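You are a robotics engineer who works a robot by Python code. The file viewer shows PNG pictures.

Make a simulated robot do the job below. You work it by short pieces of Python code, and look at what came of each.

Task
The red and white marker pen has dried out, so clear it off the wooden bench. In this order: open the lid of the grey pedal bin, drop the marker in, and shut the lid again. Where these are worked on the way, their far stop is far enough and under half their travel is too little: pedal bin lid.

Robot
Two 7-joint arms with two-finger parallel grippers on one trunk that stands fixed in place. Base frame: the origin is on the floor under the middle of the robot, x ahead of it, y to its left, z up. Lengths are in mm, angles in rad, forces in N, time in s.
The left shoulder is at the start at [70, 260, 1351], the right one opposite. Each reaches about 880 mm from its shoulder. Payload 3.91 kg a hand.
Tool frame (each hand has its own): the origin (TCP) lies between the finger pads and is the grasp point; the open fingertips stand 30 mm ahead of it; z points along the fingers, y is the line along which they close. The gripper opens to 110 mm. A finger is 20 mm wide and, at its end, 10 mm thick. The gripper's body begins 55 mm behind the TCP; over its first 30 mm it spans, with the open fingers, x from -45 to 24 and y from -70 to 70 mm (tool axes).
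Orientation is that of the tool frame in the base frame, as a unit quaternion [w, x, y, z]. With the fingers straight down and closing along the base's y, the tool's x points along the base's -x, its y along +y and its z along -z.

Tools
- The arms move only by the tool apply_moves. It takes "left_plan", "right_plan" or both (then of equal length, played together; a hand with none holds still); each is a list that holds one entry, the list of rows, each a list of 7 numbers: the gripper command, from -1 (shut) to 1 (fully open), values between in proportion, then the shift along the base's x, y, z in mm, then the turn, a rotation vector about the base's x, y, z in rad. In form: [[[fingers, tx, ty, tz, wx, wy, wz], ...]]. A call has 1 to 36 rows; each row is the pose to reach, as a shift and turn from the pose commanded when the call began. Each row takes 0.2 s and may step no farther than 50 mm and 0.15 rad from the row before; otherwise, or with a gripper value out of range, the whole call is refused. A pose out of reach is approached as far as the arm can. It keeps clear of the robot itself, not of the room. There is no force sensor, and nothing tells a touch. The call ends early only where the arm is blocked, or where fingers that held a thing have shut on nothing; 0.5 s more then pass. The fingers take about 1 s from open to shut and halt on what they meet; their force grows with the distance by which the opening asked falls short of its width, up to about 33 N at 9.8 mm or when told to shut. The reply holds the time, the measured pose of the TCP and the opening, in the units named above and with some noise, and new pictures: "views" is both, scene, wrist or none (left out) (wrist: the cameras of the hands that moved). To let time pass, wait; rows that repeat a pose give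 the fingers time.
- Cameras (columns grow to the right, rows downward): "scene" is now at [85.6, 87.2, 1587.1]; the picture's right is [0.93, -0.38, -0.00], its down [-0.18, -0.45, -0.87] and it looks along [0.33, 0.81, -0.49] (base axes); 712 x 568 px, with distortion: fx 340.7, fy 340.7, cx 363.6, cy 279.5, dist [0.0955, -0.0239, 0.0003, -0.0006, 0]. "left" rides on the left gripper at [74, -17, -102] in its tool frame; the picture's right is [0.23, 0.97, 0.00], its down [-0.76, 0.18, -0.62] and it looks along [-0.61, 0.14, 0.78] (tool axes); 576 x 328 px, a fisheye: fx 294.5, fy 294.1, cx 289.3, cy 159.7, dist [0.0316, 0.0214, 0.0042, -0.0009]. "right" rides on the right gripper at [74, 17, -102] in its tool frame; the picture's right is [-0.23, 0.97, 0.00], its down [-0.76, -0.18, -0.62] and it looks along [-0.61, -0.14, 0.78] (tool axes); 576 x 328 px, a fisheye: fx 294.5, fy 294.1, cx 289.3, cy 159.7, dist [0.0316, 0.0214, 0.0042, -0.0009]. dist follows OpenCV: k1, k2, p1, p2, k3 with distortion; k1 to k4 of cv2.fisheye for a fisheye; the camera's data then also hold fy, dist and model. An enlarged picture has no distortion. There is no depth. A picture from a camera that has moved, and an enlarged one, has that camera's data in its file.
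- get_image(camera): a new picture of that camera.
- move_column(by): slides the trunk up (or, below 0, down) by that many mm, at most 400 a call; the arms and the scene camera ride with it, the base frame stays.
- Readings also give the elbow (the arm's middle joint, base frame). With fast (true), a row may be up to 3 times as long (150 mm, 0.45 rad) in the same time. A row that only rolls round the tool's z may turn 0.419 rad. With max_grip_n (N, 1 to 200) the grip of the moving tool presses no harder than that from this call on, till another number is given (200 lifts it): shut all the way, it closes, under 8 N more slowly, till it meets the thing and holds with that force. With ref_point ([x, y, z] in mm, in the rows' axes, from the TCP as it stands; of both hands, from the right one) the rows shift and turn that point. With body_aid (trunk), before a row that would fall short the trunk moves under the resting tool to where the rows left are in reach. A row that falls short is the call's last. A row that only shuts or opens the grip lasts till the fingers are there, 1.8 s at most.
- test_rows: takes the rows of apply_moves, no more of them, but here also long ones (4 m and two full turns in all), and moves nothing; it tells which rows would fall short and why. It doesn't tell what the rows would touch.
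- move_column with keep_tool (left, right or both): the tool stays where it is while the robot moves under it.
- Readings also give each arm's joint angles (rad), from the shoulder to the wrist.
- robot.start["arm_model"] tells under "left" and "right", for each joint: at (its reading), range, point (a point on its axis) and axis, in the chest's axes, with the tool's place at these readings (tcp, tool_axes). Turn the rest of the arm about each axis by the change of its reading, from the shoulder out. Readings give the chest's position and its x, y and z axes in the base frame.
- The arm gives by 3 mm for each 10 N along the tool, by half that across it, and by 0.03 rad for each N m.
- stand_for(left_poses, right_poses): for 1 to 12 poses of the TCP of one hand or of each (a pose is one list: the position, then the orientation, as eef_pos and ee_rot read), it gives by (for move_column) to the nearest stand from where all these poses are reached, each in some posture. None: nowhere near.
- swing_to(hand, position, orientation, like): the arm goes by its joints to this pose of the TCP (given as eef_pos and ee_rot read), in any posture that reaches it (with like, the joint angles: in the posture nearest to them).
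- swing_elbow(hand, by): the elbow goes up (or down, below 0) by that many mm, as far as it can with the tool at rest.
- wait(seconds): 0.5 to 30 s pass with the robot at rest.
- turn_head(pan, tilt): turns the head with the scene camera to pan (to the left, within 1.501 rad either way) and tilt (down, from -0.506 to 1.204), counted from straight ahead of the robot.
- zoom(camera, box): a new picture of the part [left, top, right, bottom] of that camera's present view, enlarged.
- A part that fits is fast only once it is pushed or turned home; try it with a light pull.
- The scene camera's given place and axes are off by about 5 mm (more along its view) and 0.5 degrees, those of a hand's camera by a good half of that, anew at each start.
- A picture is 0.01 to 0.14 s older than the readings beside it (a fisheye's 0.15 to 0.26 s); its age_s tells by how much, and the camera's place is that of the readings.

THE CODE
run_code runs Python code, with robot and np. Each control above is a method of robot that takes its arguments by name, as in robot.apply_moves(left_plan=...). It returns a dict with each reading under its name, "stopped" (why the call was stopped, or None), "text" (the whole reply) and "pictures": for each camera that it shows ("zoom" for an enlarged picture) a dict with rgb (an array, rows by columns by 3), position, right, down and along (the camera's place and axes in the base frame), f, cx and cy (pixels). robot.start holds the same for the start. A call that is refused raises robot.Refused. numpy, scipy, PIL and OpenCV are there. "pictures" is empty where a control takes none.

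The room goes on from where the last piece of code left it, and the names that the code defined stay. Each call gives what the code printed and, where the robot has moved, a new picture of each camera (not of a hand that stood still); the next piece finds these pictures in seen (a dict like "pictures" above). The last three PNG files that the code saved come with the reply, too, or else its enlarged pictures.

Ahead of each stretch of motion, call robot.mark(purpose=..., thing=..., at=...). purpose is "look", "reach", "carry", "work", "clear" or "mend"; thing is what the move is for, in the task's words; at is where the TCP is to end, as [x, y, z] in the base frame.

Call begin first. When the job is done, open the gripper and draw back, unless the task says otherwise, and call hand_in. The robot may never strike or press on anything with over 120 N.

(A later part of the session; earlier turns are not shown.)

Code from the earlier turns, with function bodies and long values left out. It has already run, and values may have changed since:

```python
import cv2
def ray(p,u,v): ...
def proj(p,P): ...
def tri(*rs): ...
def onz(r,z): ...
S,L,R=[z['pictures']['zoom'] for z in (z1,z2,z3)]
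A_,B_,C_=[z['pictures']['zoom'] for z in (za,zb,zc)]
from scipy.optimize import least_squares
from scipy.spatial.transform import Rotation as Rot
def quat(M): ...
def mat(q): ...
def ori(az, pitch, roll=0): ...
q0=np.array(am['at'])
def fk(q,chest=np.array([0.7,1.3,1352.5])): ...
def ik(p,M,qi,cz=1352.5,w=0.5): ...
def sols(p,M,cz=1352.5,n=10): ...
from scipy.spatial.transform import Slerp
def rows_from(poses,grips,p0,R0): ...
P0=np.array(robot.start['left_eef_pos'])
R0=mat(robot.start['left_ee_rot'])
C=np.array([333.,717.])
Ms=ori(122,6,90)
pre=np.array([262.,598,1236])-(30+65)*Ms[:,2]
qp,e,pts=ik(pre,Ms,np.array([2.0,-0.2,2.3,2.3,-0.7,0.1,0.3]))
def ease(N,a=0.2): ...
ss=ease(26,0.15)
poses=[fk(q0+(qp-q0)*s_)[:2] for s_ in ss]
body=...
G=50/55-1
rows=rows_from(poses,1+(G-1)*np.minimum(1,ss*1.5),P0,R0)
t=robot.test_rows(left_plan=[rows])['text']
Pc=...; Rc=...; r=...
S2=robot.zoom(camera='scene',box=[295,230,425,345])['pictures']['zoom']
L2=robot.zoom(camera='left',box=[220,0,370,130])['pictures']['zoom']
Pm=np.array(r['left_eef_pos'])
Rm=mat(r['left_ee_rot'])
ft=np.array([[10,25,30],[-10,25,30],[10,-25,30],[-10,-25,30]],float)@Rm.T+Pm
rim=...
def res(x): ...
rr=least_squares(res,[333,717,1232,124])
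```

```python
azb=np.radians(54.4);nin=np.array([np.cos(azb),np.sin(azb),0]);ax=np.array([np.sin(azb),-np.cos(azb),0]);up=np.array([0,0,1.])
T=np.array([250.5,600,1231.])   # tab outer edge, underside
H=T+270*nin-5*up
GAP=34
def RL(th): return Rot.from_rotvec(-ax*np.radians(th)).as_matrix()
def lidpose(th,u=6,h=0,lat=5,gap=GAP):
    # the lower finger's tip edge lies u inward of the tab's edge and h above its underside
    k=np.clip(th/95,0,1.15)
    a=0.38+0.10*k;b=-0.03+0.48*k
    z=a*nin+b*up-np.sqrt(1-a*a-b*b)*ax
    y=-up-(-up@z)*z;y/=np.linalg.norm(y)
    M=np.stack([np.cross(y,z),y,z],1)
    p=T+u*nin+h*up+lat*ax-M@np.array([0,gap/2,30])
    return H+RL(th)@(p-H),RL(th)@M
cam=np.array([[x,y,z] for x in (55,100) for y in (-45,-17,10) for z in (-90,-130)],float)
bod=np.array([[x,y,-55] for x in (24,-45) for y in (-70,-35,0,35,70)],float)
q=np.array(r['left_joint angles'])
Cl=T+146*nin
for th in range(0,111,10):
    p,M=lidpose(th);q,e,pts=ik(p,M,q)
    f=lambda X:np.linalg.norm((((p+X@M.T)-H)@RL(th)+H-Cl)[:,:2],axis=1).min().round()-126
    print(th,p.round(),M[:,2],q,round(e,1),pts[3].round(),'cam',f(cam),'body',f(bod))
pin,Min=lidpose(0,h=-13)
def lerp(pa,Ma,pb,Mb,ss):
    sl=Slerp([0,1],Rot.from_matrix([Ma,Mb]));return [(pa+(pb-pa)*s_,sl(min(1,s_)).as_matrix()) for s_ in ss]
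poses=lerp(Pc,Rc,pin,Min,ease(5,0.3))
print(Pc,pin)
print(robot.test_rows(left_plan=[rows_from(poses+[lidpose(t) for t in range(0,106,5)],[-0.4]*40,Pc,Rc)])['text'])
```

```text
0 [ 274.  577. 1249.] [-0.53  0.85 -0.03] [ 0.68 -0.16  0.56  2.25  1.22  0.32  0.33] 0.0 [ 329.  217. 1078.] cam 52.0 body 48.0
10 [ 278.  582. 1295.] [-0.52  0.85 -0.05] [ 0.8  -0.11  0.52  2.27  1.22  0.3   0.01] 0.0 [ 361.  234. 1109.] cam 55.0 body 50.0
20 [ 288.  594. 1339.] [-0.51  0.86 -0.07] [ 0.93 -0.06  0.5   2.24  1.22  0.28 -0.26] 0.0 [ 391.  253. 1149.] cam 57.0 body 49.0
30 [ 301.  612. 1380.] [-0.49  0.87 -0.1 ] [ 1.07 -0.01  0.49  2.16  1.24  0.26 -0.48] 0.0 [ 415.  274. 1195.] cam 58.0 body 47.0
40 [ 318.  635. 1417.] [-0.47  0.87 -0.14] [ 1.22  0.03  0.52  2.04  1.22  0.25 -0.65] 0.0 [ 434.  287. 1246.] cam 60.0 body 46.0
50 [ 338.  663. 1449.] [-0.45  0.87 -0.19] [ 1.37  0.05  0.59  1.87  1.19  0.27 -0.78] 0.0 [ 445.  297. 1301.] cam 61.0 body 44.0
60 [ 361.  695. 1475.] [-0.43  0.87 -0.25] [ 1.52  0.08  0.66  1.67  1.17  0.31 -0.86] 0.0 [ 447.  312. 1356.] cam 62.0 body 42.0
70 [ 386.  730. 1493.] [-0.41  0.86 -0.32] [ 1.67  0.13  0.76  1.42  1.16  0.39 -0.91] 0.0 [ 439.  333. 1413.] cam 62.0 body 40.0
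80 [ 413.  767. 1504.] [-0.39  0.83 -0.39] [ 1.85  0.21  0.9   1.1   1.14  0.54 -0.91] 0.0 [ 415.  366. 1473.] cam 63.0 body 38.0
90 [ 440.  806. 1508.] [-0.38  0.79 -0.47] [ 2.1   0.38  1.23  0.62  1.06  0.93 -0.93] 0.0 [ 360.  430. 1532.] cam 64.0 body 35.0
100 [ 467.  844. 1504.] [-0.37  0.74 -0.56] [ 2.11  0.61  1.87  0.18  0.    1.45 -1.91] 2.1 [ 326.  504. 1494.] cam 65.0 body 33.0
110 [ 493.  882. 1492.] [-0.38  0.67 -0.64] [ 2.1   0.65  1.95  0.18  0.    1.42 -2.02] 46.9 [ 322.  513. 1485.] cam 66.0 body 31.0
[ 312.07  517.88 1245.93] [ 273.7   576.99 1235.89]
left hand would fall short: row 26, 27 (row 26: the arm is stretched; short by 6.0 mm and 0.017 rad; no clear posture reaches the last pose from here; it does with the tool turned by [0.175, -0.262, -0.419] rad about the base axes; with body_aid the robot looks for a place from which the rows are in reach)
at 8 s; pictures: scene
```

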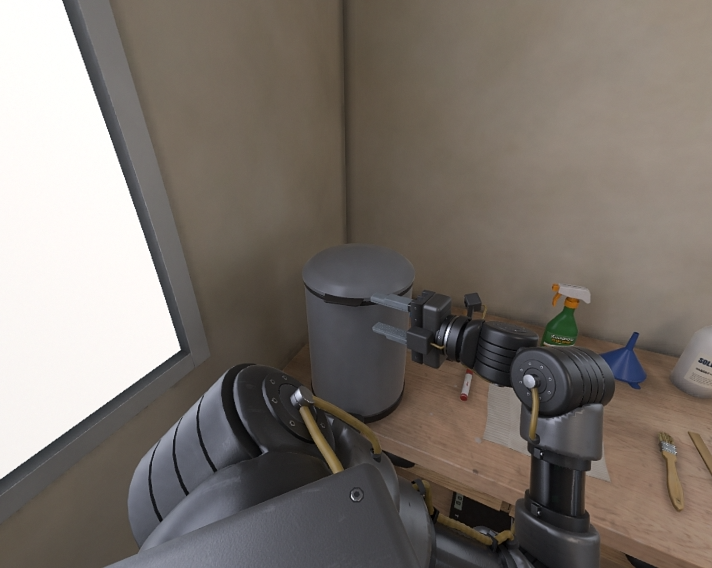

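```python
def lidpose(th,u=6,h=0,lat=2,gap=GAP):
    k=np.clip(th/95,0,1.15)
    a=0.38-0.05*k;b=-0.03+0.55*k**1.4
    z=a*nin+b*up-np.sqrt(1-a*a-b*b)*ax
    y=-up-(-up@z)*z;y/=np.linalg.norm(y)
    M=np.stack([np.cross(y,z),y,z],1)
    p=T+u*nin+h*up+lat*ax-M@np.array([0,gap/2,30])
    return H+RL(th)@(p-H),RL(th)@M
def gcmd(w): return w/55-1
def go(poses,grips,**kw):
    global Pc,Rc,r
    if np.isscalar(grips): grips=[grips]*len(poses)
    r=robot.apply_moves(left_plan=[rows_from(poses,grips,Pc,Rc)],**kw)
    Pc,Rc=poses[-1][0].copy(),poses[-1][1].copy()
    print('stopped',r['stopped'],'t',r['clock'],'pos',r['left_eef_pos'],'err',(np.array(r['left_eef_pos'])-Pc).round(1),'rot err',round(Rot.from_matrix(mat(r['left_ee_rot'])@Rc.T).magnitude(),3),'w',r['left_grip_width'],'q',r['left_joint angles'],'elbow',r['left_elbow'],'chest',r['chest position'])
    if r['stopped'] or 'short' in r['text']: print(r['text'])
    return r
pin,Min=lidpose(0,h=-12)
robot.mark(purpose='reach',thing='pedal bin lid',at=[float(v) for v in pin])
go(lerp(Pc,Rc,pin,Min,ease(5,0.3)),[gcmd(w) for w in (42,GAP,GAP,GAP,GAP)])
S3=robot.zoom(camera='scene',box=[295,230,425,345])['pictures']['zoom']
L3=robot.zoom(camera='left',box=[210,30,360,180])['pictures']['zoom']
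```

```text
stopped None t 9.3 pos [272.2, 579.8, 1236.0] err [ 0.9  1.1 -0.9] rot err 0.005 w 33.9 q [0.675, -0.175, 0.6, 2.238, 1.204, 0.307, 0.372] elbow [325.5, 212.4, 1073.1] chest [0.1, 1.0, 1351.8]
at 9 s; pictures: scene, left, 046_zoom.png, 047_zoom.png
```

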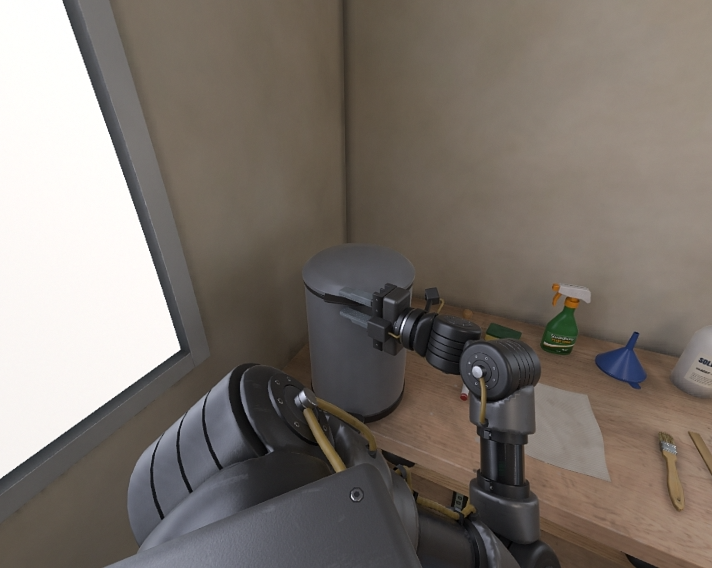

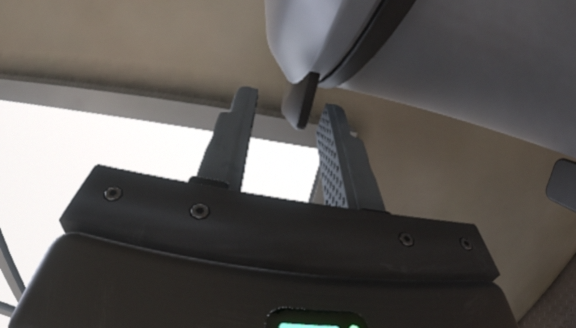

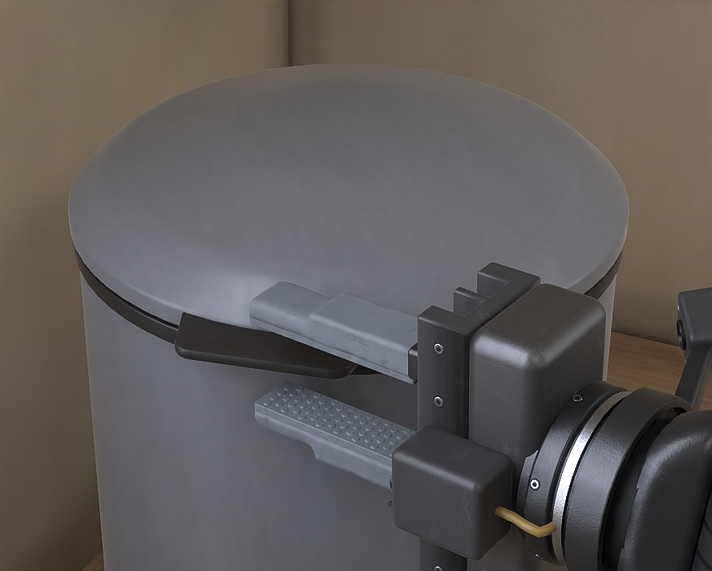

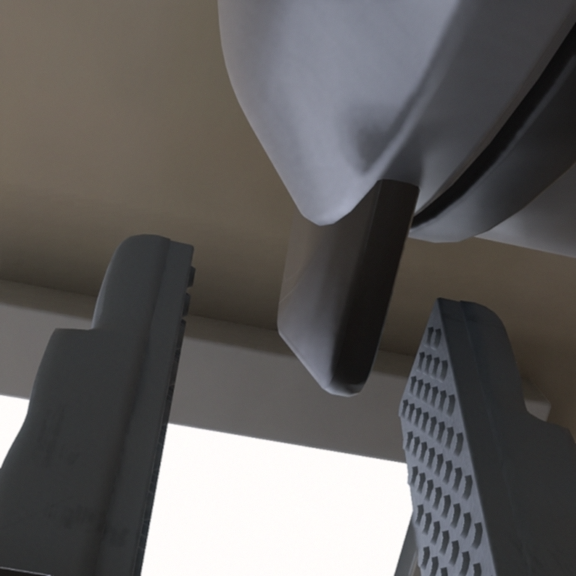

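```python
def lf(P): P=np.array(P)-T;return np.array([P@nin,P@ax,P[2]]).round(1)
for n_,rs_ in [('root R',(ray(L2,317,180),ray(L3,381,180),ray(L,222,180))),('outer R',(ray(L2,286,335),ray(L3,334,390),ray(L,214,148))),('outer L',(ray(L2,232,335),ray(L3,278,333),ray(L,297,81)))]:
    P_,e=tri(*rs_);print(n_,lf(P_),e,lf(tri(*rs_[:2])[0]))
P_,e=tri(ray(L3,440,298),ray(S3,286,381));print('lower tip inner corner',lf(P_),e)
P_,e=tri(ray(L3,401,405),ray(S3,255,404));print('lower tip outer corner',lf(P_),e)
P_,e=tri(ray(L3,334,390),ray(S3,342,372));print('outer R',lf(P_),e)
P_,e=tri(ray(L3,278,333),ray(S3,174,347));print('outer L',lf(P_),e)
```

```text
root R [25.9 39.   4.6] [0.8, 2.8, 2.8] [29.7 14.8  0.4]
outer R [ 1.5 32.9  3.9] [1.4, 3.5, 2.9] [1.1 9.5 0. ]
outer L [  0.8 -32.2   4.3] [1.2, 1.7, 0.8] [  0.1 -52.3   1.7]
lower tip inner corner [ 16.4   3.  -13.2] [0.9, 0.9]
lower tip outer corner [ -1.2  -4.3 -13.2] [0.7, 0.7]
outer R [ 4.4 28.7  3.3] [0.2, 0.2]
outer L [  2.6 -37.3   4.5] [1.4, 1.4]
at 9 s; pictures: none, as the robot has not moved
```

```python
ths=[0,2.5,7,13,19,25,31,37,42,45]
poses=[lidpose(t,u=7.5) for t in ths]
robot.mark(purpose='work',thing='pedal bin lid',at=[float(v) for v in poses[-1][0]])
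go(poses,gcmd(GAP))
S4=robot.zoom(camera='scene',box=[270,150,470,340])['pictures']['zoom']
L4=robot.zoom(camera='left',box=[210,30,360,180])['pictures']['zoom']
```

```text
stopped None t 11.8 pos [329.6, 652.6, 1430.7] err [ 1.7 -0.3 -1.1] rot err 0.008 w 34.0 q [1.29, 0.047, 0.579, 1.887, 1.182, 0.353, -0.67] elbow [440.2, 294.1, 1272.2] chest [0.2, -0.2, 1350.4]
at 12 s; pictures: scene, left, 050_zoom.png, 051_zoom.png
```

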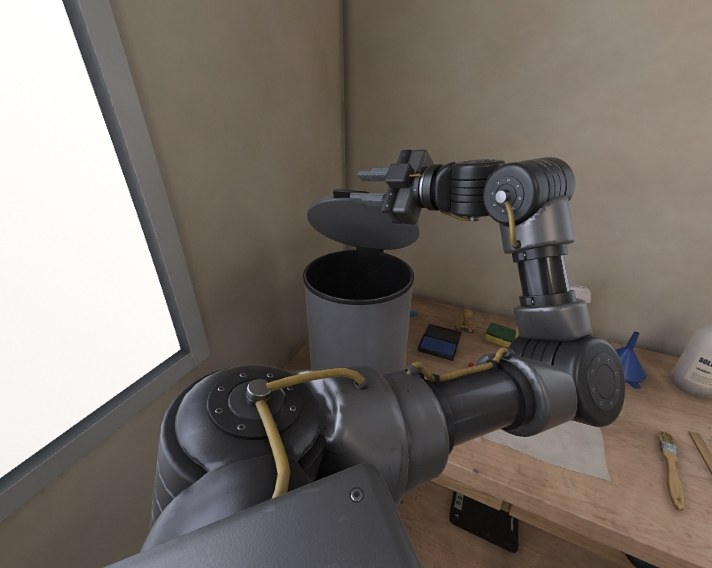

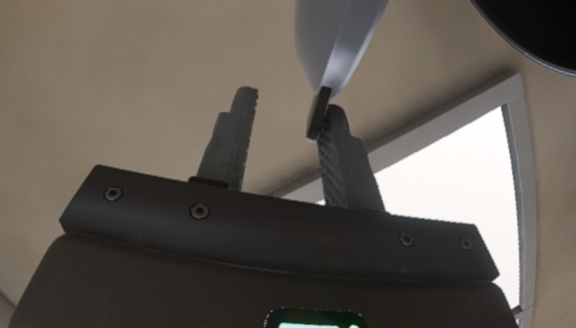

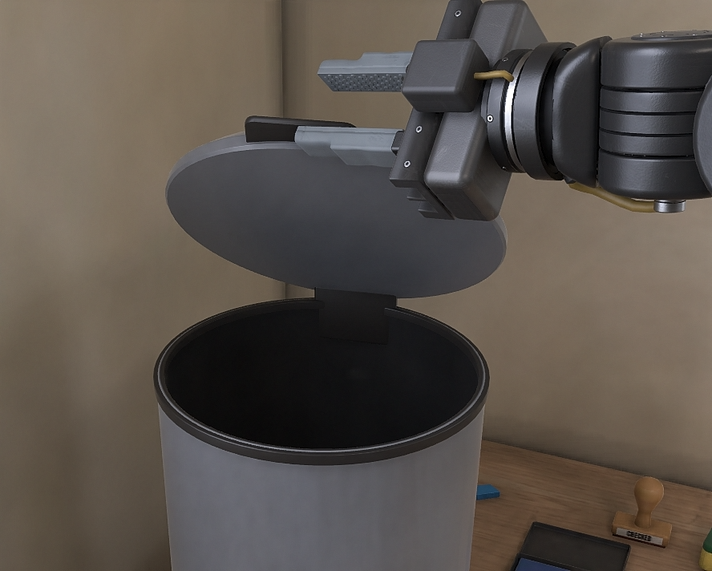

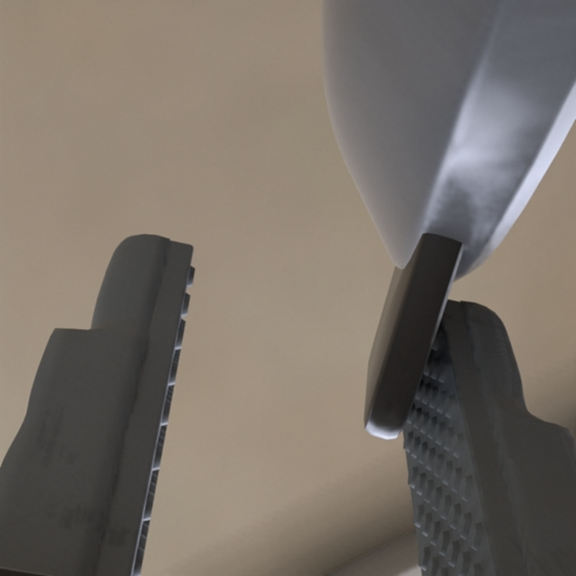

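```python
def lidf(P,th): return lf(H+RL(th).T@(np.array(P)-H))
def onlat(rr_,lat):
    o,d=rr_;return o+d*((lat-(o-T)@ax)/(d@ax))
print('closed: root',lf(onlat(ray(L3,381,180),38)),'outer',lf(onlat(ray(L3,334,390),32)))
print('45: root',lidf(onlat(ray(L4,423,234),38),45),'outer',lidf(onlat(ray(L4,370,430),32),45))
print('45 outer L scene',lidf(onlat(ray(S4,246,118),-37),45))
# bin's mouth
def fitring(P,pts,z):
    w=np.array([onz(ray(P,*q),z) for q in pts])[:,:2]
    rr=least_squares(lambda x:np.linalg.norm(w-x[:2],axis=1)-x[2],[333,720,120]);return rr.x,rr.fun.round(1)
print(fitring(S4,[(154,375),(175,332),(230,307),(290,298),(430,315),(475,348),(489,380)],1223))
print('hinge block',lf(onz(ray(S4,315,289),1230)),lf(onz(ray(S4,396,296),1230)))
```

```text
closed: root [28.8 38.   4.6] outer [ 4.8 32.   3.7]
45: root [24.4 38.   4.8] outer [ 0.3 32.   3.9]
45 outer L scene [  4.6 -37.    7.2]
(array([333.05, 730.58, 125.36]), array([-2.7,  2.5,  1.9, -2. , -0.3, -1.7,  2.3]))
hinge block [273.2 -42.5  -1. ] [274.9  27.5  -1. ]
at 12 s; pictures: none, as the robot has not moved
```

```python
H=T+274*nin-2*up
poses=[lidpose(t,u=7.5) for t in (48,54,60,66,71,73)]
robot.mark(purpose='work',thing='pedal bin lid',at=[float(v) for v in poses[-1][0]])
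go(poses,gcmd(GAP))
def look2():
    a=robot.zoom(camera='scene',box=[270,130,470,330])['pictures']['zoom']
    b=robot.zoom(camera='left',box=[210,30,360,180])['pictures']['zoom']
    return a,b
S5,L5=look2()
```

```text
stopped None t 13.7 pos [393.9, 741.1, 1495.4] err [-0.2 -1.5 -2.5] rot err 0.007 w 34.0 q [1.613, 0.209, 0.653, 1.307, 1.223, 0.384, -0.867] elbow [436.7, 356.5, 1390.0] chest [0.1, -0.1, 1350.4]
at 14 s; pictures: scene, left, 054_zoom.png, 055_zoom.png
```

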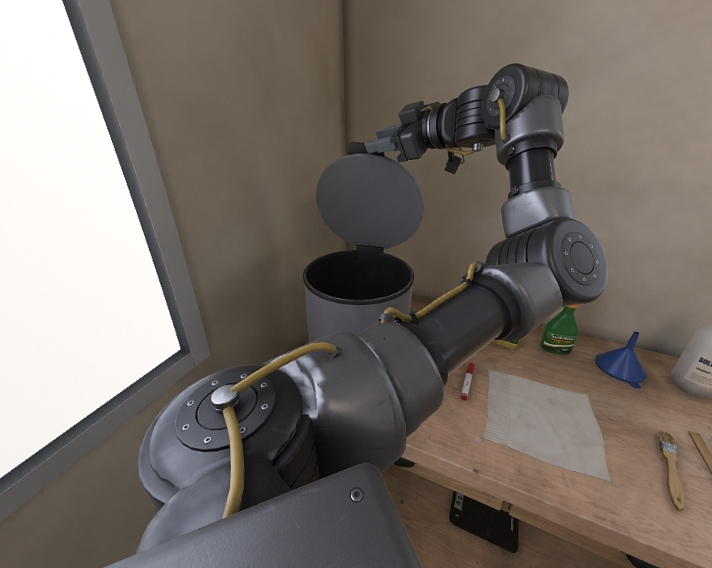

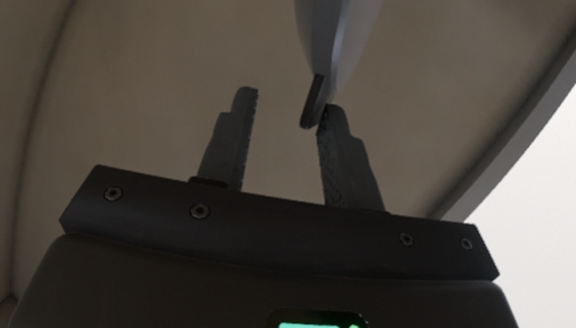

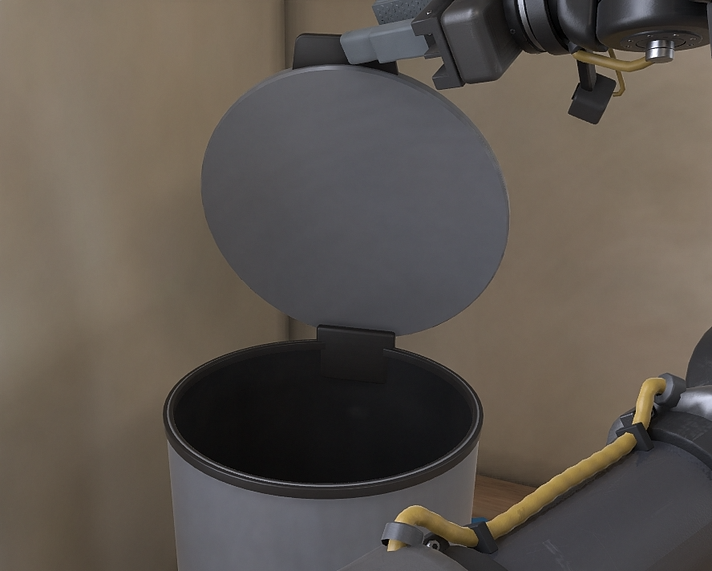

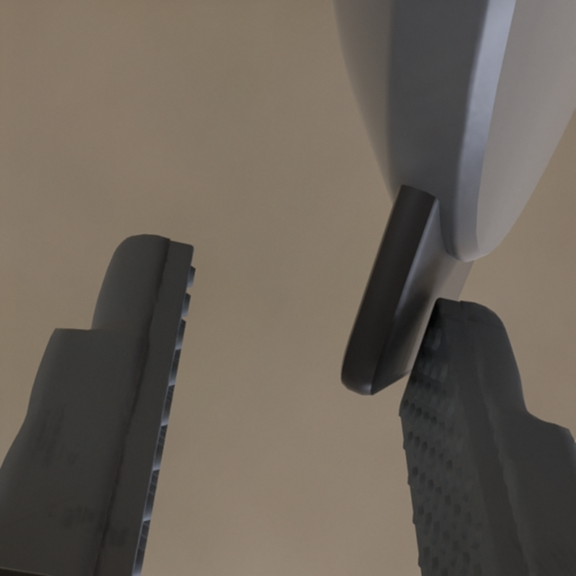

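```python
def binshift(Sn,ref=S5):
    g=lambda p:cv2.cvtColor(p['rgb'],cv2.COLOR_RGB2GRAY).astype(np.float32)
    x0,y0,x1,y1=150,390,370,515
    m=cv2.matchTemplate(g(Sn)[y0-40:y1+40,x0-40:x1+40],g(ref)[y0:y1,x0:x1],cv2.TM_CCOEFF_NORMED)
    _,v,_,l=cv2.minMaxLoc(m)
    Pq=onz(ray(ref,260,480),1223)
    d=np.array(l)-40-(proj(Sn,Pq)-proj(ref,Pq))[0]
    return d.round(1),round(v,2)
robot.mark(purpose='work',thing='pedal bin lid',at=[float(v) for v in lidpose(89,u=8.5)[0]])
for th in (77,81,85,89):
    go([lidpose(th,u=8.5)],gcmd(GAP))
    lag=(np.array(r['left_eef_pos'])-Pc)@(RL(th)@up)
    S6=robot.zoom(camera='scene',box=[270,130,470,330])['pictures']['zoom']
    d,v=binshift(S6);print(th,'lag',round(lag,1),'bin px',d,v)
    if r['stopped'] or lag<-4.5 or np.linalg.norm(d)>3: break
L6=robot.zoom(camera='left',box=[210,30,360,180])['pictures']['zoom']
```

```text
stopped None t 14.5 pos [405.0, 754.4, 1501.6] err [ 0.3 -2.9  0.2] rot err 0.003 w 33.9 q [1.662, 0.237, 0.672, 1.206, 1.223, 0.391, -0.883] elbow [431.2, 366.9, 1404.7] chest [0.2, -0.4, 1350.4]
77 lag -2.0 bin px [ 0.2 -0. ] 1.0
stopped None t 15.2 pos [415.1, 772.3, 1502.8] err [-0.1  0.4 -1.8] rot err 0.006 w 33.9 q [1.721, 0.272, 0.703, 1.077, 1.227, 0.421, -0.881] elbow [423.1, 383.8, 1429.4] chest [0.6, 0.3, 1349.9]
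81 lag 0.0 bin px [0.4 0. ] 0.9
stopped None t 16.1 pos [425.2, 784.2, 1506.7] err [-0.6 -2.4  0.1] rot err 0.003 w 33.9 q [1.789, 0.304, 0.74, 0.942, 1.232, 0.457, -0.881] elbow [412.6, 393.4, 1452.8] chest [1.5, 0.2, 1350.2]
85 lag -2.3 bin px [0.2 0.1] 0.77
stopped None t 17.0 pos [435.7, 801.0, 1507.7] err [-0.7 -0.4  0.2] rot err 0.001 w 33.9 q [1.864, 0.349, 0.794, 0.787, 1.229, 0.511, -0.871] elbow [398.3, 410.2, 1473.4] chest [1.6, 0.1, 1350.2]
89 lag -0.7 bin px [-29.6 -10. ] 0.54
at 17 s; pictures: scene, left, 062_zoom.png, 064_zoom.png, 065_zoom.png
```

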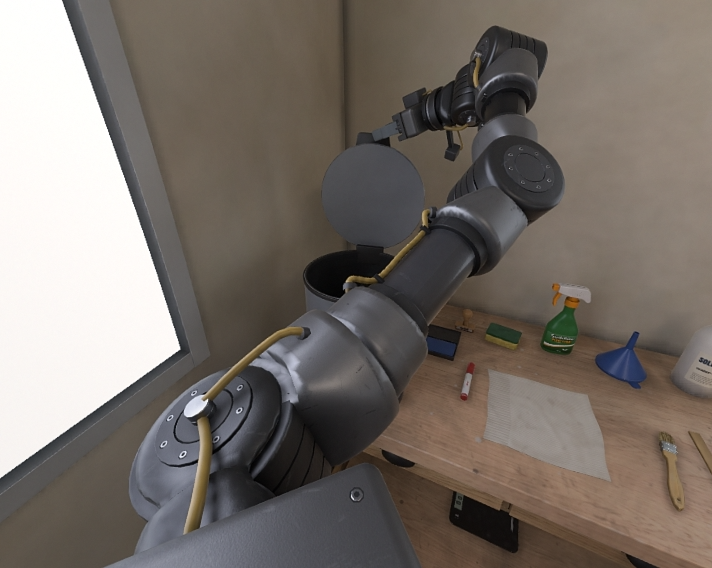

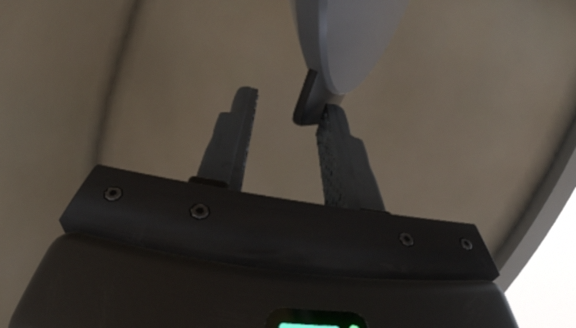

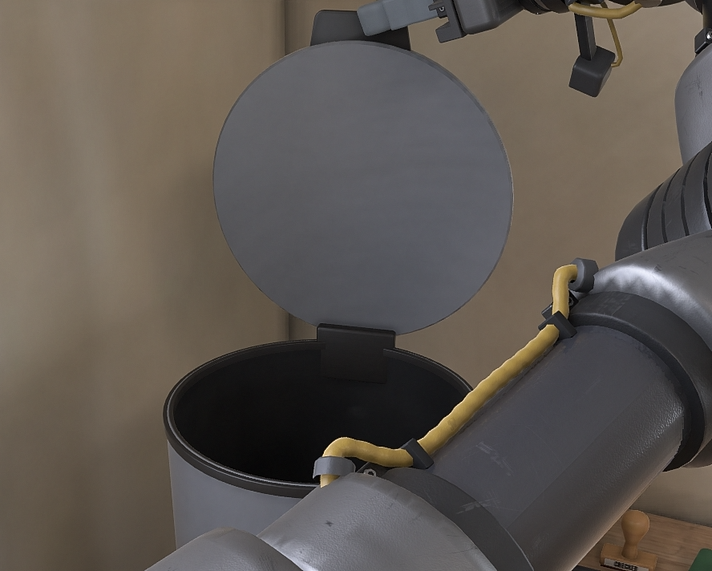

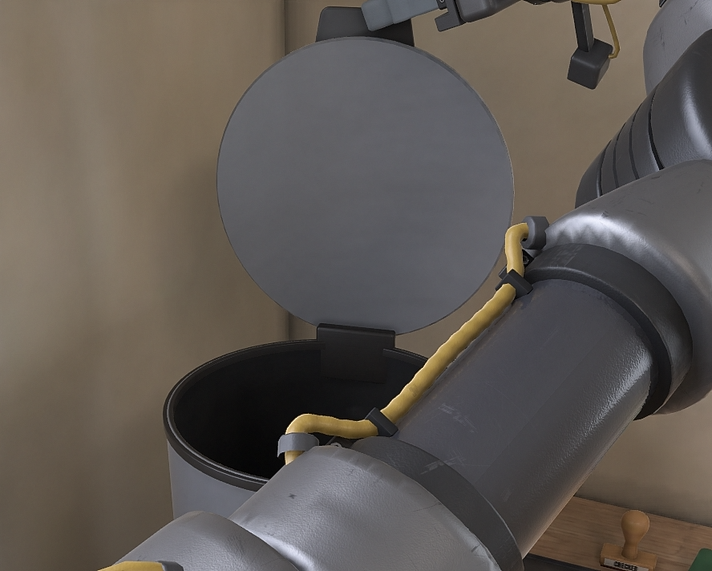

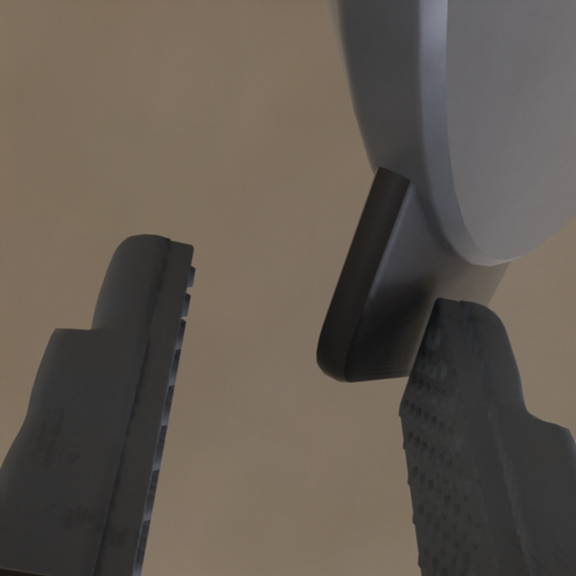

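```python
def binshift(Sn,ref=S5):
    g=lambda p:cv2.cvtColor(p['rgb'],cv2.COLOR_RGB2GRAY).astype(np.float32)
    x0,y0,x1,y1=150,335,260,425
    m=cv2.matchTemplate(g(Sn)[y0-40:y1+40,x0-40:x1+40],g(ref)[y0:y1,x0:x1],cv2.TM_CCOEFF_NORMED)
    _,v,_,l=cv2.minMaxLoc(m)
    Pq=onz(ray(ref,200,370),1223)
    d=np.array(l)-40-(proj(Sn,Pq)-proj(ref,Pq))[0]
    return d.round(1),round(v,2)
print(binshift(S6))
print(robot.test_rows(left_plan=[rows_from([lidpose(t,u=9) for t in (93,96,99,102,105,108)],[gcmd(GAP)]*6,Pc,Rc)])['text'])
robot.mark(purpose='work',thing='pedal bin lid',at=[float(v) for v in lidpose(97,u=9)[0]])
for th in (93,97):
    go([lidpose(th,u=9)],gcmd(GAP))
    lag=(np.array(r['left_eef_pos'])-Pc)@(RL(th)@up)
    S7=robot.zoom(camera='scene',box=[270,130,470,330])['pictures']['zoom']
    d,v=binshift(S7);print(th,'lag',round(lag,1),'bin px',d,v)
    if r['stopped'] or lag<-4.5 or np.linalg.norm(d)>3: break
L7=robot.zoom(camera='left',box=[210,30,360,180])['pictures']['zoom']
```

```text
(array([0.3, 0. ]), 1.0)
left hand would fall short: row 6 (row 6: the arm is stretched; short by 6.0 mm and 0.017 rad; the last pose is in reach with the trunk moved by 50.0 mm; with body_aid the robot looks for a place from which the rows are in reach)
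stopped None t 17.8 pos [446.7, 816.4, 1505.3] err [-0.2  0.2 -1.5] rot err 0.003 w 33.9 q [1.972, 0.414, 0.908, 0.569, 1.216, 0.646, -0.85] elbow [373.0, 434.4, 1501.8] chest [1.6, -0.1, 1350.2]
93 lag 0.1 bin px [-32.8  13. ] 0.74
at 18 s; pictures: scene, left, 069_zoom.png, 070_zoom.png
```

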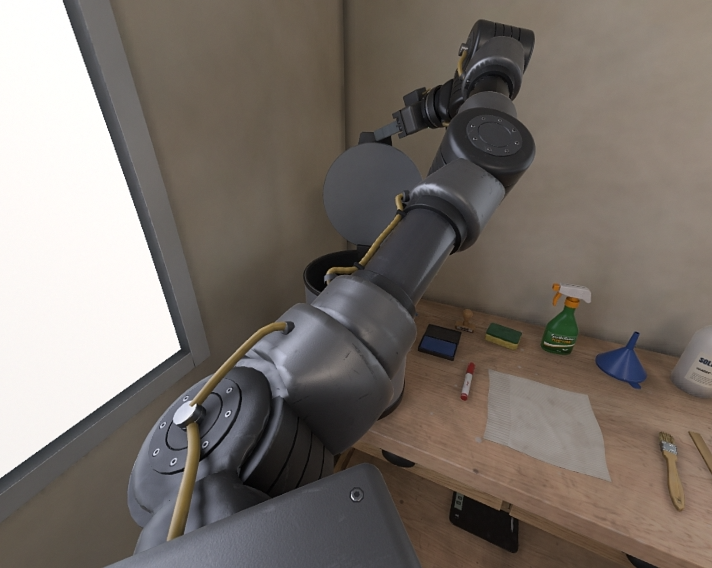

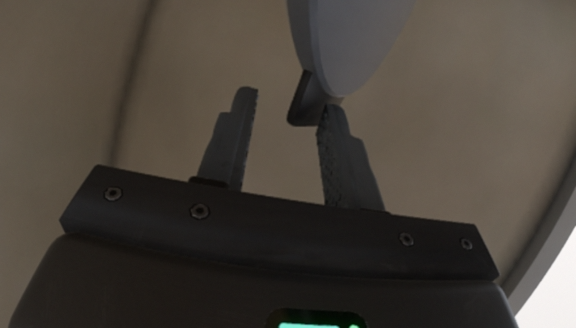

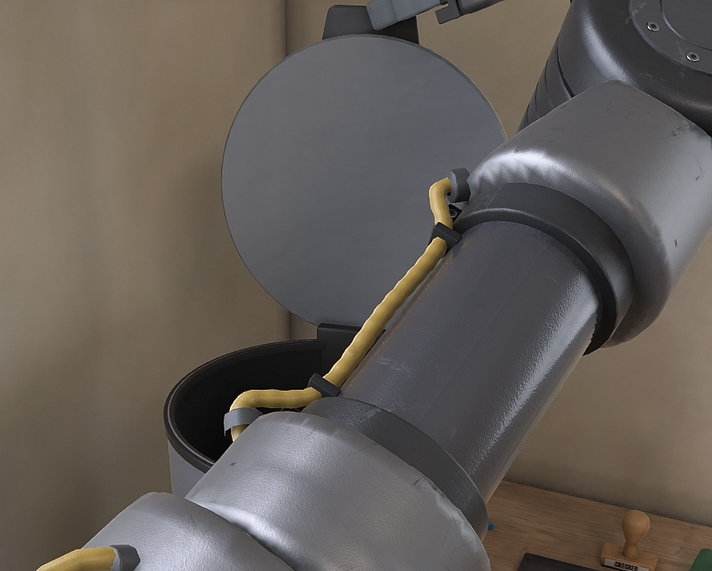

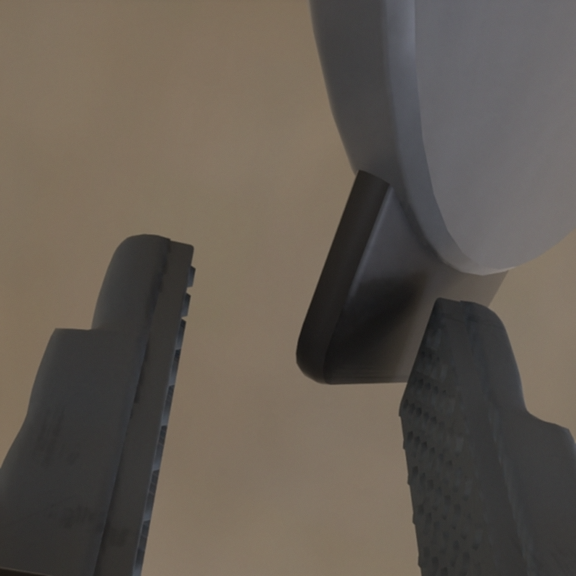

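```python
go([lidpose(97,u=9)],gcmd(GAP))
print('lag',(np.array(r['left_eef_pos'])-Pc)@(RL(97)@up))
S8,L8=look2()
for th,P_,pts in ((89,L6,[(380,167),(322,372)]),(93,L7,[(360,170),(301,371)])):
    print(th,lidf(onlat(ray(P_,*pts[0]),38),th),lidf(onlat(ray(P_,*pts[1]),32),th))
```

```text
stopped None t 18.4 pos [451.4, 829.6, 1506.9] err [-5.9 -1.4  1.6] rot err 0.01 w 34.6 q [2.084, 0.49, 1.173, 0.382, 1.086, 0.923, -0.965] elbow [341.7, 463.7, 1515.5] chest [-3.0, 0.0, 1350.9]
lag -4.712300392022597
89 [31.1 38.   4.3] [ 6.8 32.   3. ]
93 [30.6 38.   3.5] [ 6.5 32.   2.5]
at 18 s; pictures: scene, right, left, 073_zoom.png, 074_zoom.png
```

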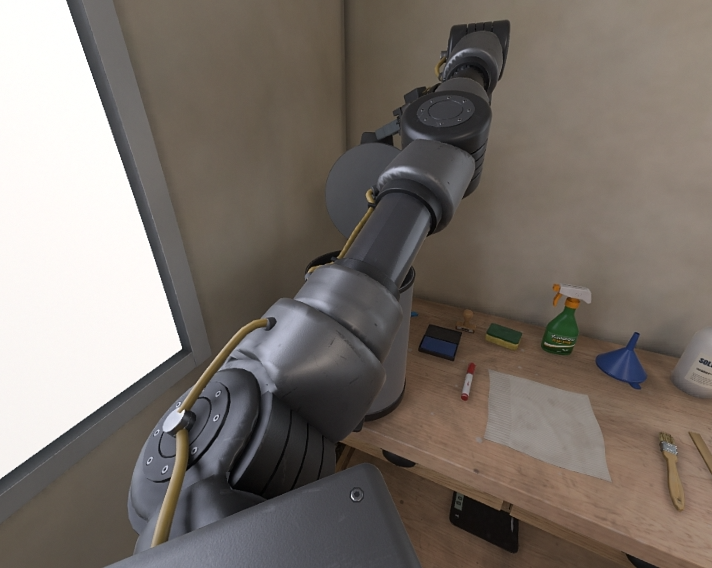

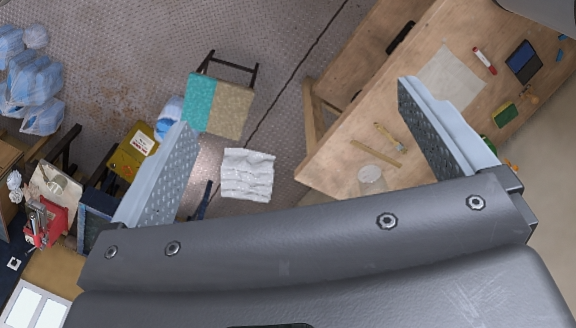

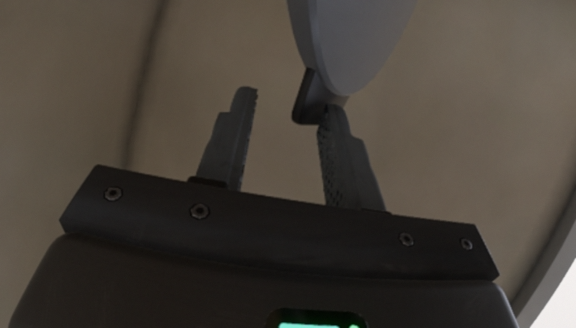

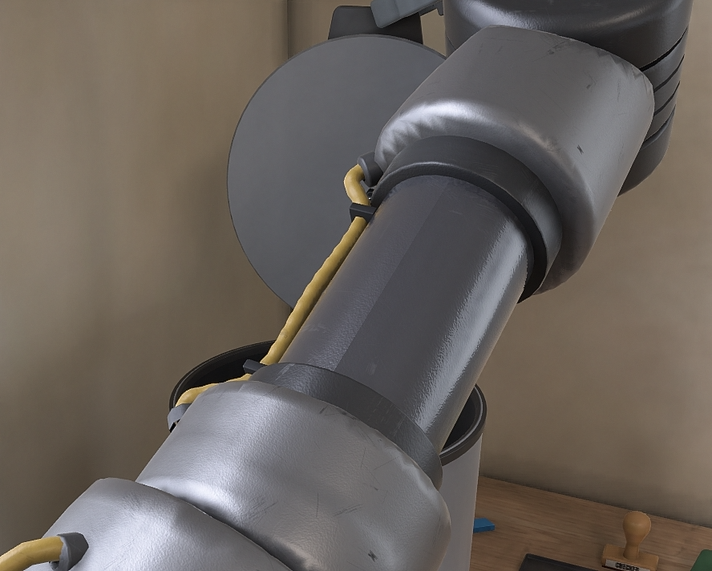

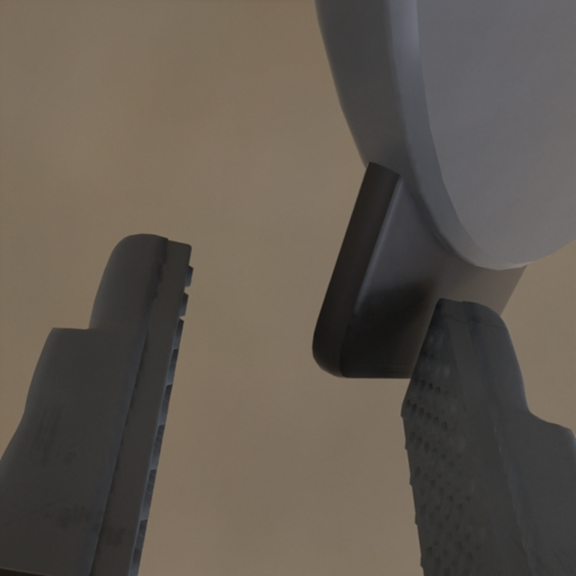

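```python
p1,M1=lidpose(94,u=6)
p2=p1-22*M1[:,2]+10*up
p3=p1-55*M1[:,2]+12*up
robot.mark(purpose='clear',thing='pedal bin lid',at=[float(v) for v in p3])
go([(p1,M1),(p2,M1),(p3,M1)],[gcmd(GAP),gcmd(GAP),gcmd(GAP)])
S9=robot.zoom(camera='scene',box=[430,345,510,415])['pictures']['zoom']
R9=robot.zoom(camera='right',box=[460,35,510,85])['pictures']['zoom']
```

```text
stopped None t 20.3 pos [469.9, 774.1, 1541.5] err [ 0.4  1.2 -0.1] rot err 0.004 w 33.7 q [2.1, 0.361, 1.089, 0.457, 1.22, 0.915, -0.867] elbow [363.0, 416.0, 1537.6] chest [-0.2, 0.6, 1350.5]
at 20 s; pictures: scene, right, left, 077_zoom.png, 078_zoom.png
```

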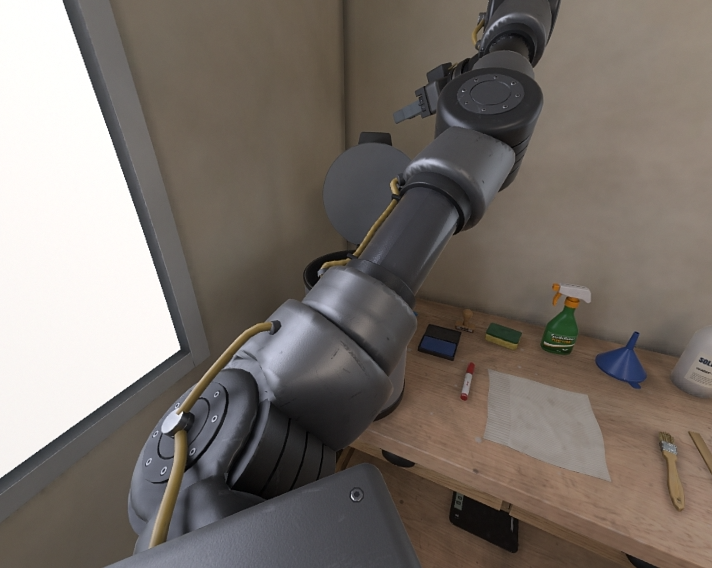

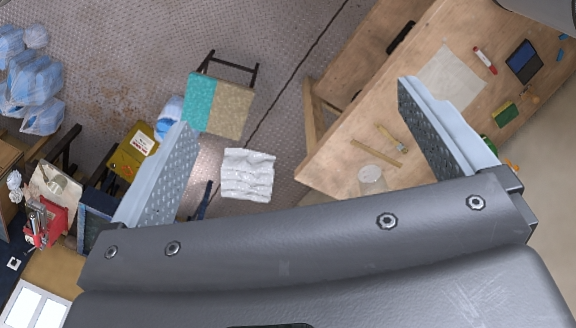

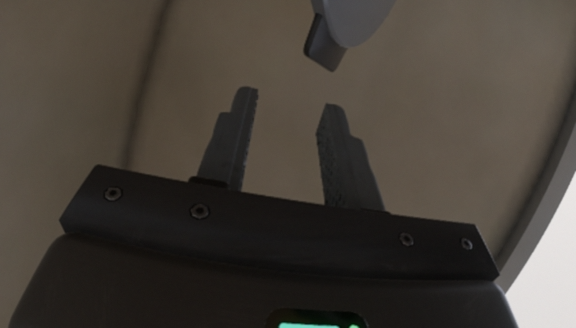

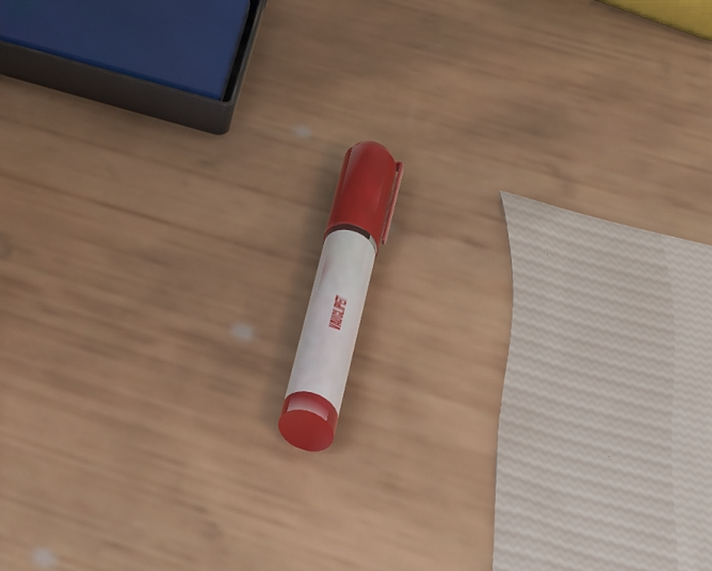

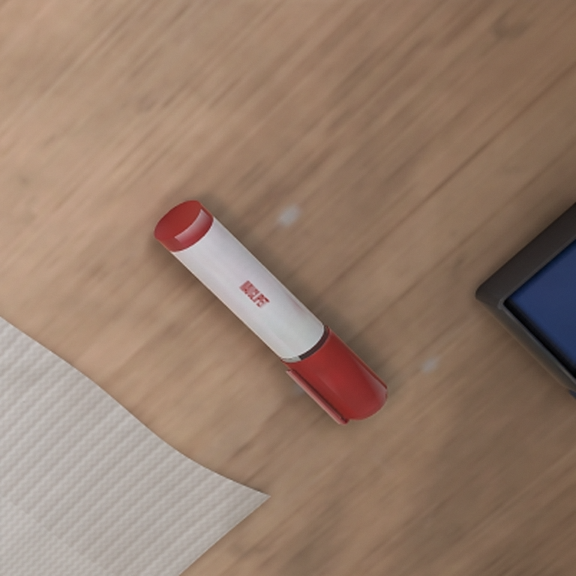

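```python
from scipy.interpolate import CubicSpline
def W(u,lat,z): return np.r_[(T+u*nin+lat*ax)[:2],z]
def curve(wps,ss):
    wps=np.array(wps,float);d=np.r_[0,np.cumsum(np.linalg.norm(np.diff(wps,axis=0),axis=1))]
    return CubicSpline(d/d[-1],wps,bc_type='natural')(ss)
hand=np.array([[x,y,z] for x in (-10,10) for y in (-45,45) for z in (30,-10)]+[[x,y,z] for x in (24,-45) for y in (-70,70) for z in (-55,-110)]+list(cam),float)
def clear(P):
    P=np.atleast_2d(P);u=(P-T)@nin;l=(P-T)@ax;z=P[:,2]
    db=np.hypot(np.maximum(np.hypot(u-148,l)-126,0),np.maximum(z-1225,0))
    dl=np.hypot(np.maximum(np.hypot(l,z-1365)-140,0),np.maximum(np.abs(u-300)-30,0))
    return int(min(db.min(),dl.min()))
def armclear(pts):
    f=np.linspace(0,1,10)[:,None]
    return clear(np.vstack([pts[2]+(pts[3]-pts[2])*f,pts[3]+(pts[5]-pts[3])*f]))
mk=np.array([616,622,885.])
Mg=ori(43,66,0)
pg=mk-(22+105)*Mg[:,2]
ss=ease(24,0.18)
ps=curve([Pc,W(225,190,1470),W(175,265,1250),pg],ss)
sl=Slerp([0,1],Rot.from_matrix([Rc,Mg]));print('turn',Rot.from_matrix(Mg@Rc.T).magnitude())
poses=[(p,sl(min(1,s_)).as_matrix()) for p,s_ in zip(ps,ss)]
q=np.array(r['left_joint angles'])
for p,M in poses:
    q,e,pts=ik(p,M,q);print(p.round(),q,round(e,1),pts[3].round(),clear(p+hand@M.T),armclear(pts))
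print(robot.test_rows(left_plan=[rows_from(poses+[(mk-22*Mg[:,2],Mg)],[0]*25,Pc,Rc)])['text'])
```

```text
turn 2.2076069343823943
[ 471.  770. 1540.] [ 2.09  0.35  1.09  0.47  1.23  0.91 -0.85] 0.0 [ 364.  417. 1536.] 31 218
[ 477.  761. 1535.] [ 2.1   0.34  1.17  0.48  1.2   0.99 -0.83] 0.0 [ 365.  414. 1538.] 34 224
[ 487.  747. 1527.] [ 2.11  0.32  1.3   0.49  1.15  1.11 -0.8 ] 0.0 [ 366.  408. 1540.] 40 233
[ 501.  728. 1515.] [ 2.12  0.28  1.45  0.52  1.07  1.23 -0.78] 0.0 [ 371.  397. 1541.] 47 246
[ 516.  705. 1499.] [ 2.13  0.24  1.6   0.58  0.96  1.33 -0.75] 0.0 [ 377.  382. 1542.] 54 260
[ 529.  683. 1481.] [ 2.13  0.2   1.72  0.63  0.85  1.39 -0.7 ] 0.0 [ 382.  368. 1542.] 59 272
[ 541.  664. 1460.] [ 2.13  0.17  1.82  0.69  0.77  1.41 -0.64] 0.0 [ 387.  355. 1541.] 60 279
[ 549.  647. 1436.] [ 2.13  0.14  1.89  0.76  0.72  1.4  -0.55] 0.0 [ 390.  343. 1540.] 62 282
[ 556.  632. 1409.] [ 2.13  0.11  1.95  0.83  0.71  1.36 -0.44] 0.0 [ 393.  333. 1539.] 66 281
[ 560.  619. 1379.] [ 2.12  0.09  2.    0.91  0.69  1.3  -0.33] 0.0 [ 396.  323. 1538.] 73 277
[ 563.  609. 1349.] [ 2.11  0.07  2.03  0.99  0.69  1.22 -0.22] 0.0 [ 399.  316. 1534.] 82 270
[ 565.  600. 1316.] [ 2.1   0.05  2.05  1.07  0.7   1.12 -0.11] 0.0 [ 403.  309. 1530.] 94 262
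[ 567.  593. 1284.] [ 2.08  0.04  2.07  1.14  0.7   1.01 -0.02] 0.0 [ 407.  304. 1523.] 110 254
[ 568.  588. 1251.] [2.05 0.03 2.08 1.21 0.7  0.89 0.07] 0.0 [ 412.  301. 1515.] 103 245
[ 569.  585. 1218.] [2.03 0.03 2.1  1.27 0.7  0.77 0.16] 0.0 [ 416.  300. 1505.] 102 238
[ 570.  582. 1186.] [1.99 0.04 2.11 1.32 0.7  0.64 0.24] 0.0 [ 421.  301. 1492.] 87 231
[ 571.  581. 1154.] [1.95 0.04 2.13 1.36 0.69 0.52 0.32] 0.0 [ 426.  304. 1478.] 75 214
[ 573.  581. 1122.] [1.91 0.05 2.15 1.39 0.69 0.39 0.4 ] 0.0 [ 431.  308. 1462.] 72 191
[ 574.  582. 1090.] [1.87 0.07 2.17 1.42 0.67 0.27 0.48] 0.0 [ 435.  314. 1445.] 69 170
[ 576.  583. 1059.] [1.81 0.09 2.19 1.43 0.66 0.14 0.56] 0.0 [ 439.  319. 1424.] 67 154
[ 577.  585. 1034.] [1.77 0.1  2.23 1.43 0.64 0.04 0.63] 0.0 [ 441.  325. 1408.] 67 146
[ 578.  586. 1016.] [ 1.73  0.11  2.24  1.42  0.63 -0.03  0.68] 0.0 [ 442.  328. 1393.] 67 140
[ 578.  587. 1005.] [ 1.71  0.12  2.24  1.42  0.62 -0.07  0.72] 0.0 [ 443.  330. 1383.] 66 137
[ 578.  587. 1001.] [ 1.7   0.12  2.24  1.42  0.62 -0.09  0.73] 0.0 [ 443.  330. 1380.] 66 136
every row is in reach
at 20 s; pictures: scene
```

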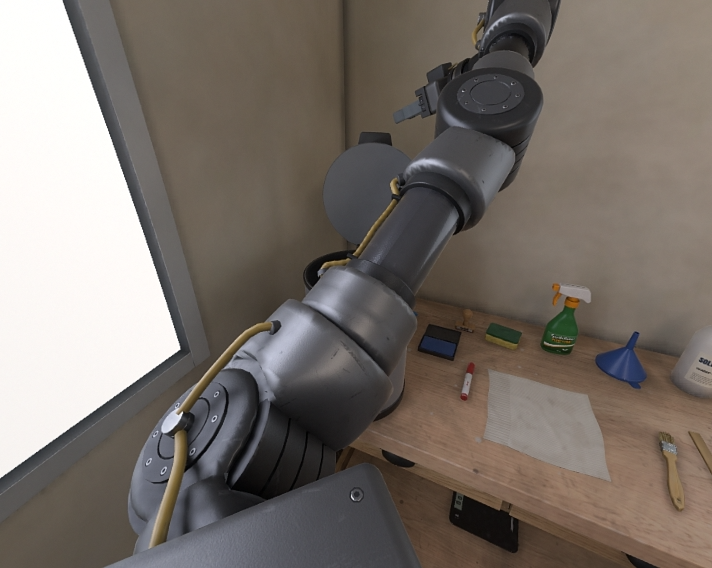

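```python
robot.mark(purpose='reach',thing='marker pen',at=[float(v) for v in pg])
go(poses,[gcmd(min(50,GAP+4*i)) for i in range(len(poses))])
L10=robot.zoom(camera='left',box=[190,0,390,170])['pictures']['zoom']
```

```text
stopped None t 26.1 pos [577.4, 585.2, 1001.8] err [-0.8 -1.6  0.8] rot err 0.003 w 49.7 q [1.682, 0.105, 2.203, 1.414, 0.658, -0.098, 0.761] elbow [444.5, 321.1, 1375.4] chest [-0.2, 0.2, 1351.8]
at 26 s; pictures: scene, left, 083_zoom.png
```

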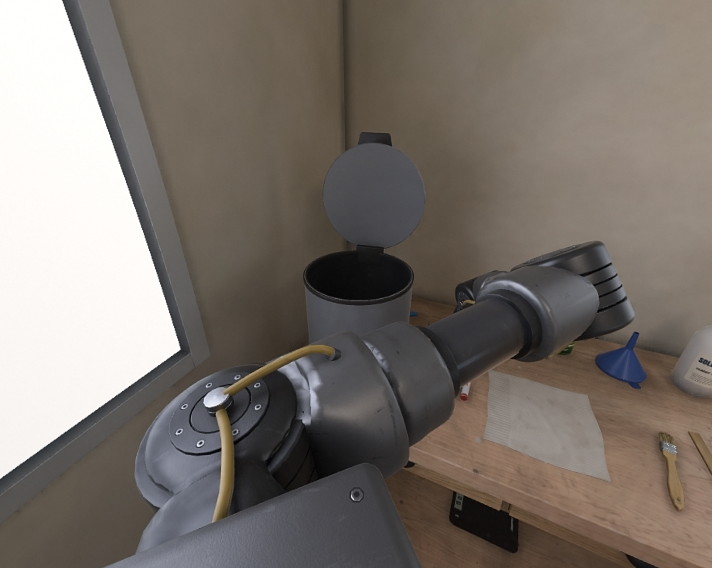

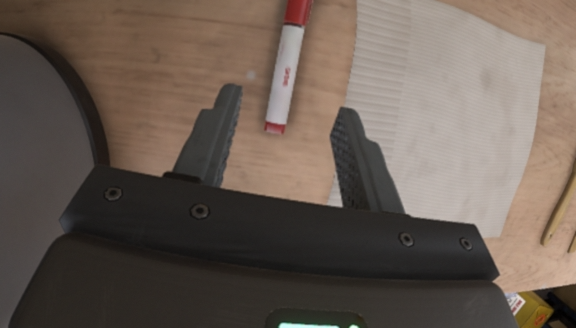

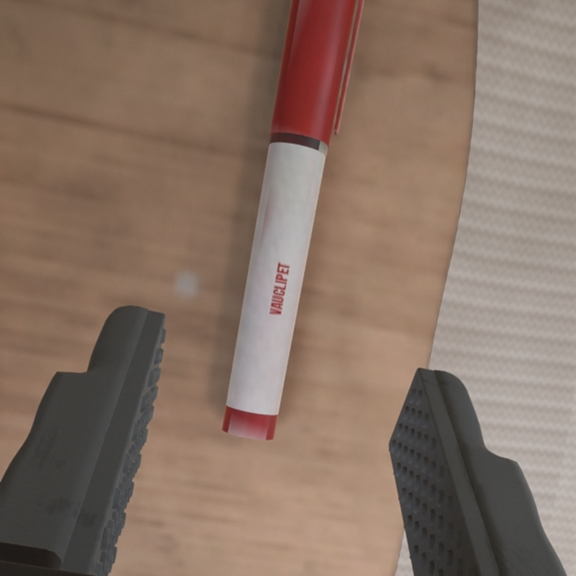

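```python
for n_,a,b,c in [('spot',(186,285),(241,331),(289,214)),('label',(280,289),(338,312),(254,294))]:
    print(n_,tri(ray(L10,*a),ray(S9,*b),ray(R9,*c)),tri(ray(L10,*a),ray(S9,*b)),tri(ray(L10,*a),ray(R9,*c)))
print('label L',tri(ray(L10,280,289),ray(L,63,356)))
for z in (875,880,885):
    e=[onz(ray(L10,*p),z) for p in [(226,406),(278,415),(269,143),(327,153)]]
    a=(e[0]+e[1])/2;b=(e[2]+e[3])/2
    print(z,a,b,'dia',np.linalg.norm(e[0]-e[1]).round(1),'az',np.degrees(np.arctan2(*(b-a)[1::-1])).round(1),'butt',onz(ray(L10,248,436),z))
    print('  scene white len',np.linalg.norm(onz(ray(S9,313,391),z+9)-onz(ray(S9,351,230),z+9)).round(1),'wrist',np.linalg.norm(a-b).round(1))
o,d=ray(S9,287,392);o,d2=ray(S9,342,403);print('dia scene',np.linalg.norm(d-d2)*np.linalg.norm(np.array([580,590,882])-o))
```

```text
spot (array([580. , 626.8, 876.4]), [1.7, 4.5, 4.8]) (array([578.9, 626.6, 871.9]), [1.8, 1.8]) (array([580.5, 624.7, 885.3]), [0.2, 0.2])
label (array([602.7, 609.2, 893.5]), [1.5, 4.6, 4.9]) (array([601.8, 608.7, 889.1]), [1.8, 1.8]) (array([602.7, 607.7, 902.1]), [0.7, 0.7])
label L (array([603.8, 606.9, 889.1]), [1.0, 1.0])
875 [574.15 580.2  875.  ] [632.8  638.25 875.  ] dia 17.7 az 44.7 butt [568. 574. 875.]
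  scene white len 78.2 wrist 82.5
880 [574.3  580.95 880.  ] [631.85 637.8  880.  ] dia 17.3 az 44.6 butt [568.3 574.8 880. ]
  scene white len 77.7 wrist 80.9
885 [574.5  581.65 885.  ] [630.85 637.35 885.  ] dia 17.0 az 44.7 butt [568.6 575.7 885. ]
  scene white len 77.2 wrist 79.2
dia scene 17.158913547638722
at 26 s; pictures: none, as the robot has not moved
```

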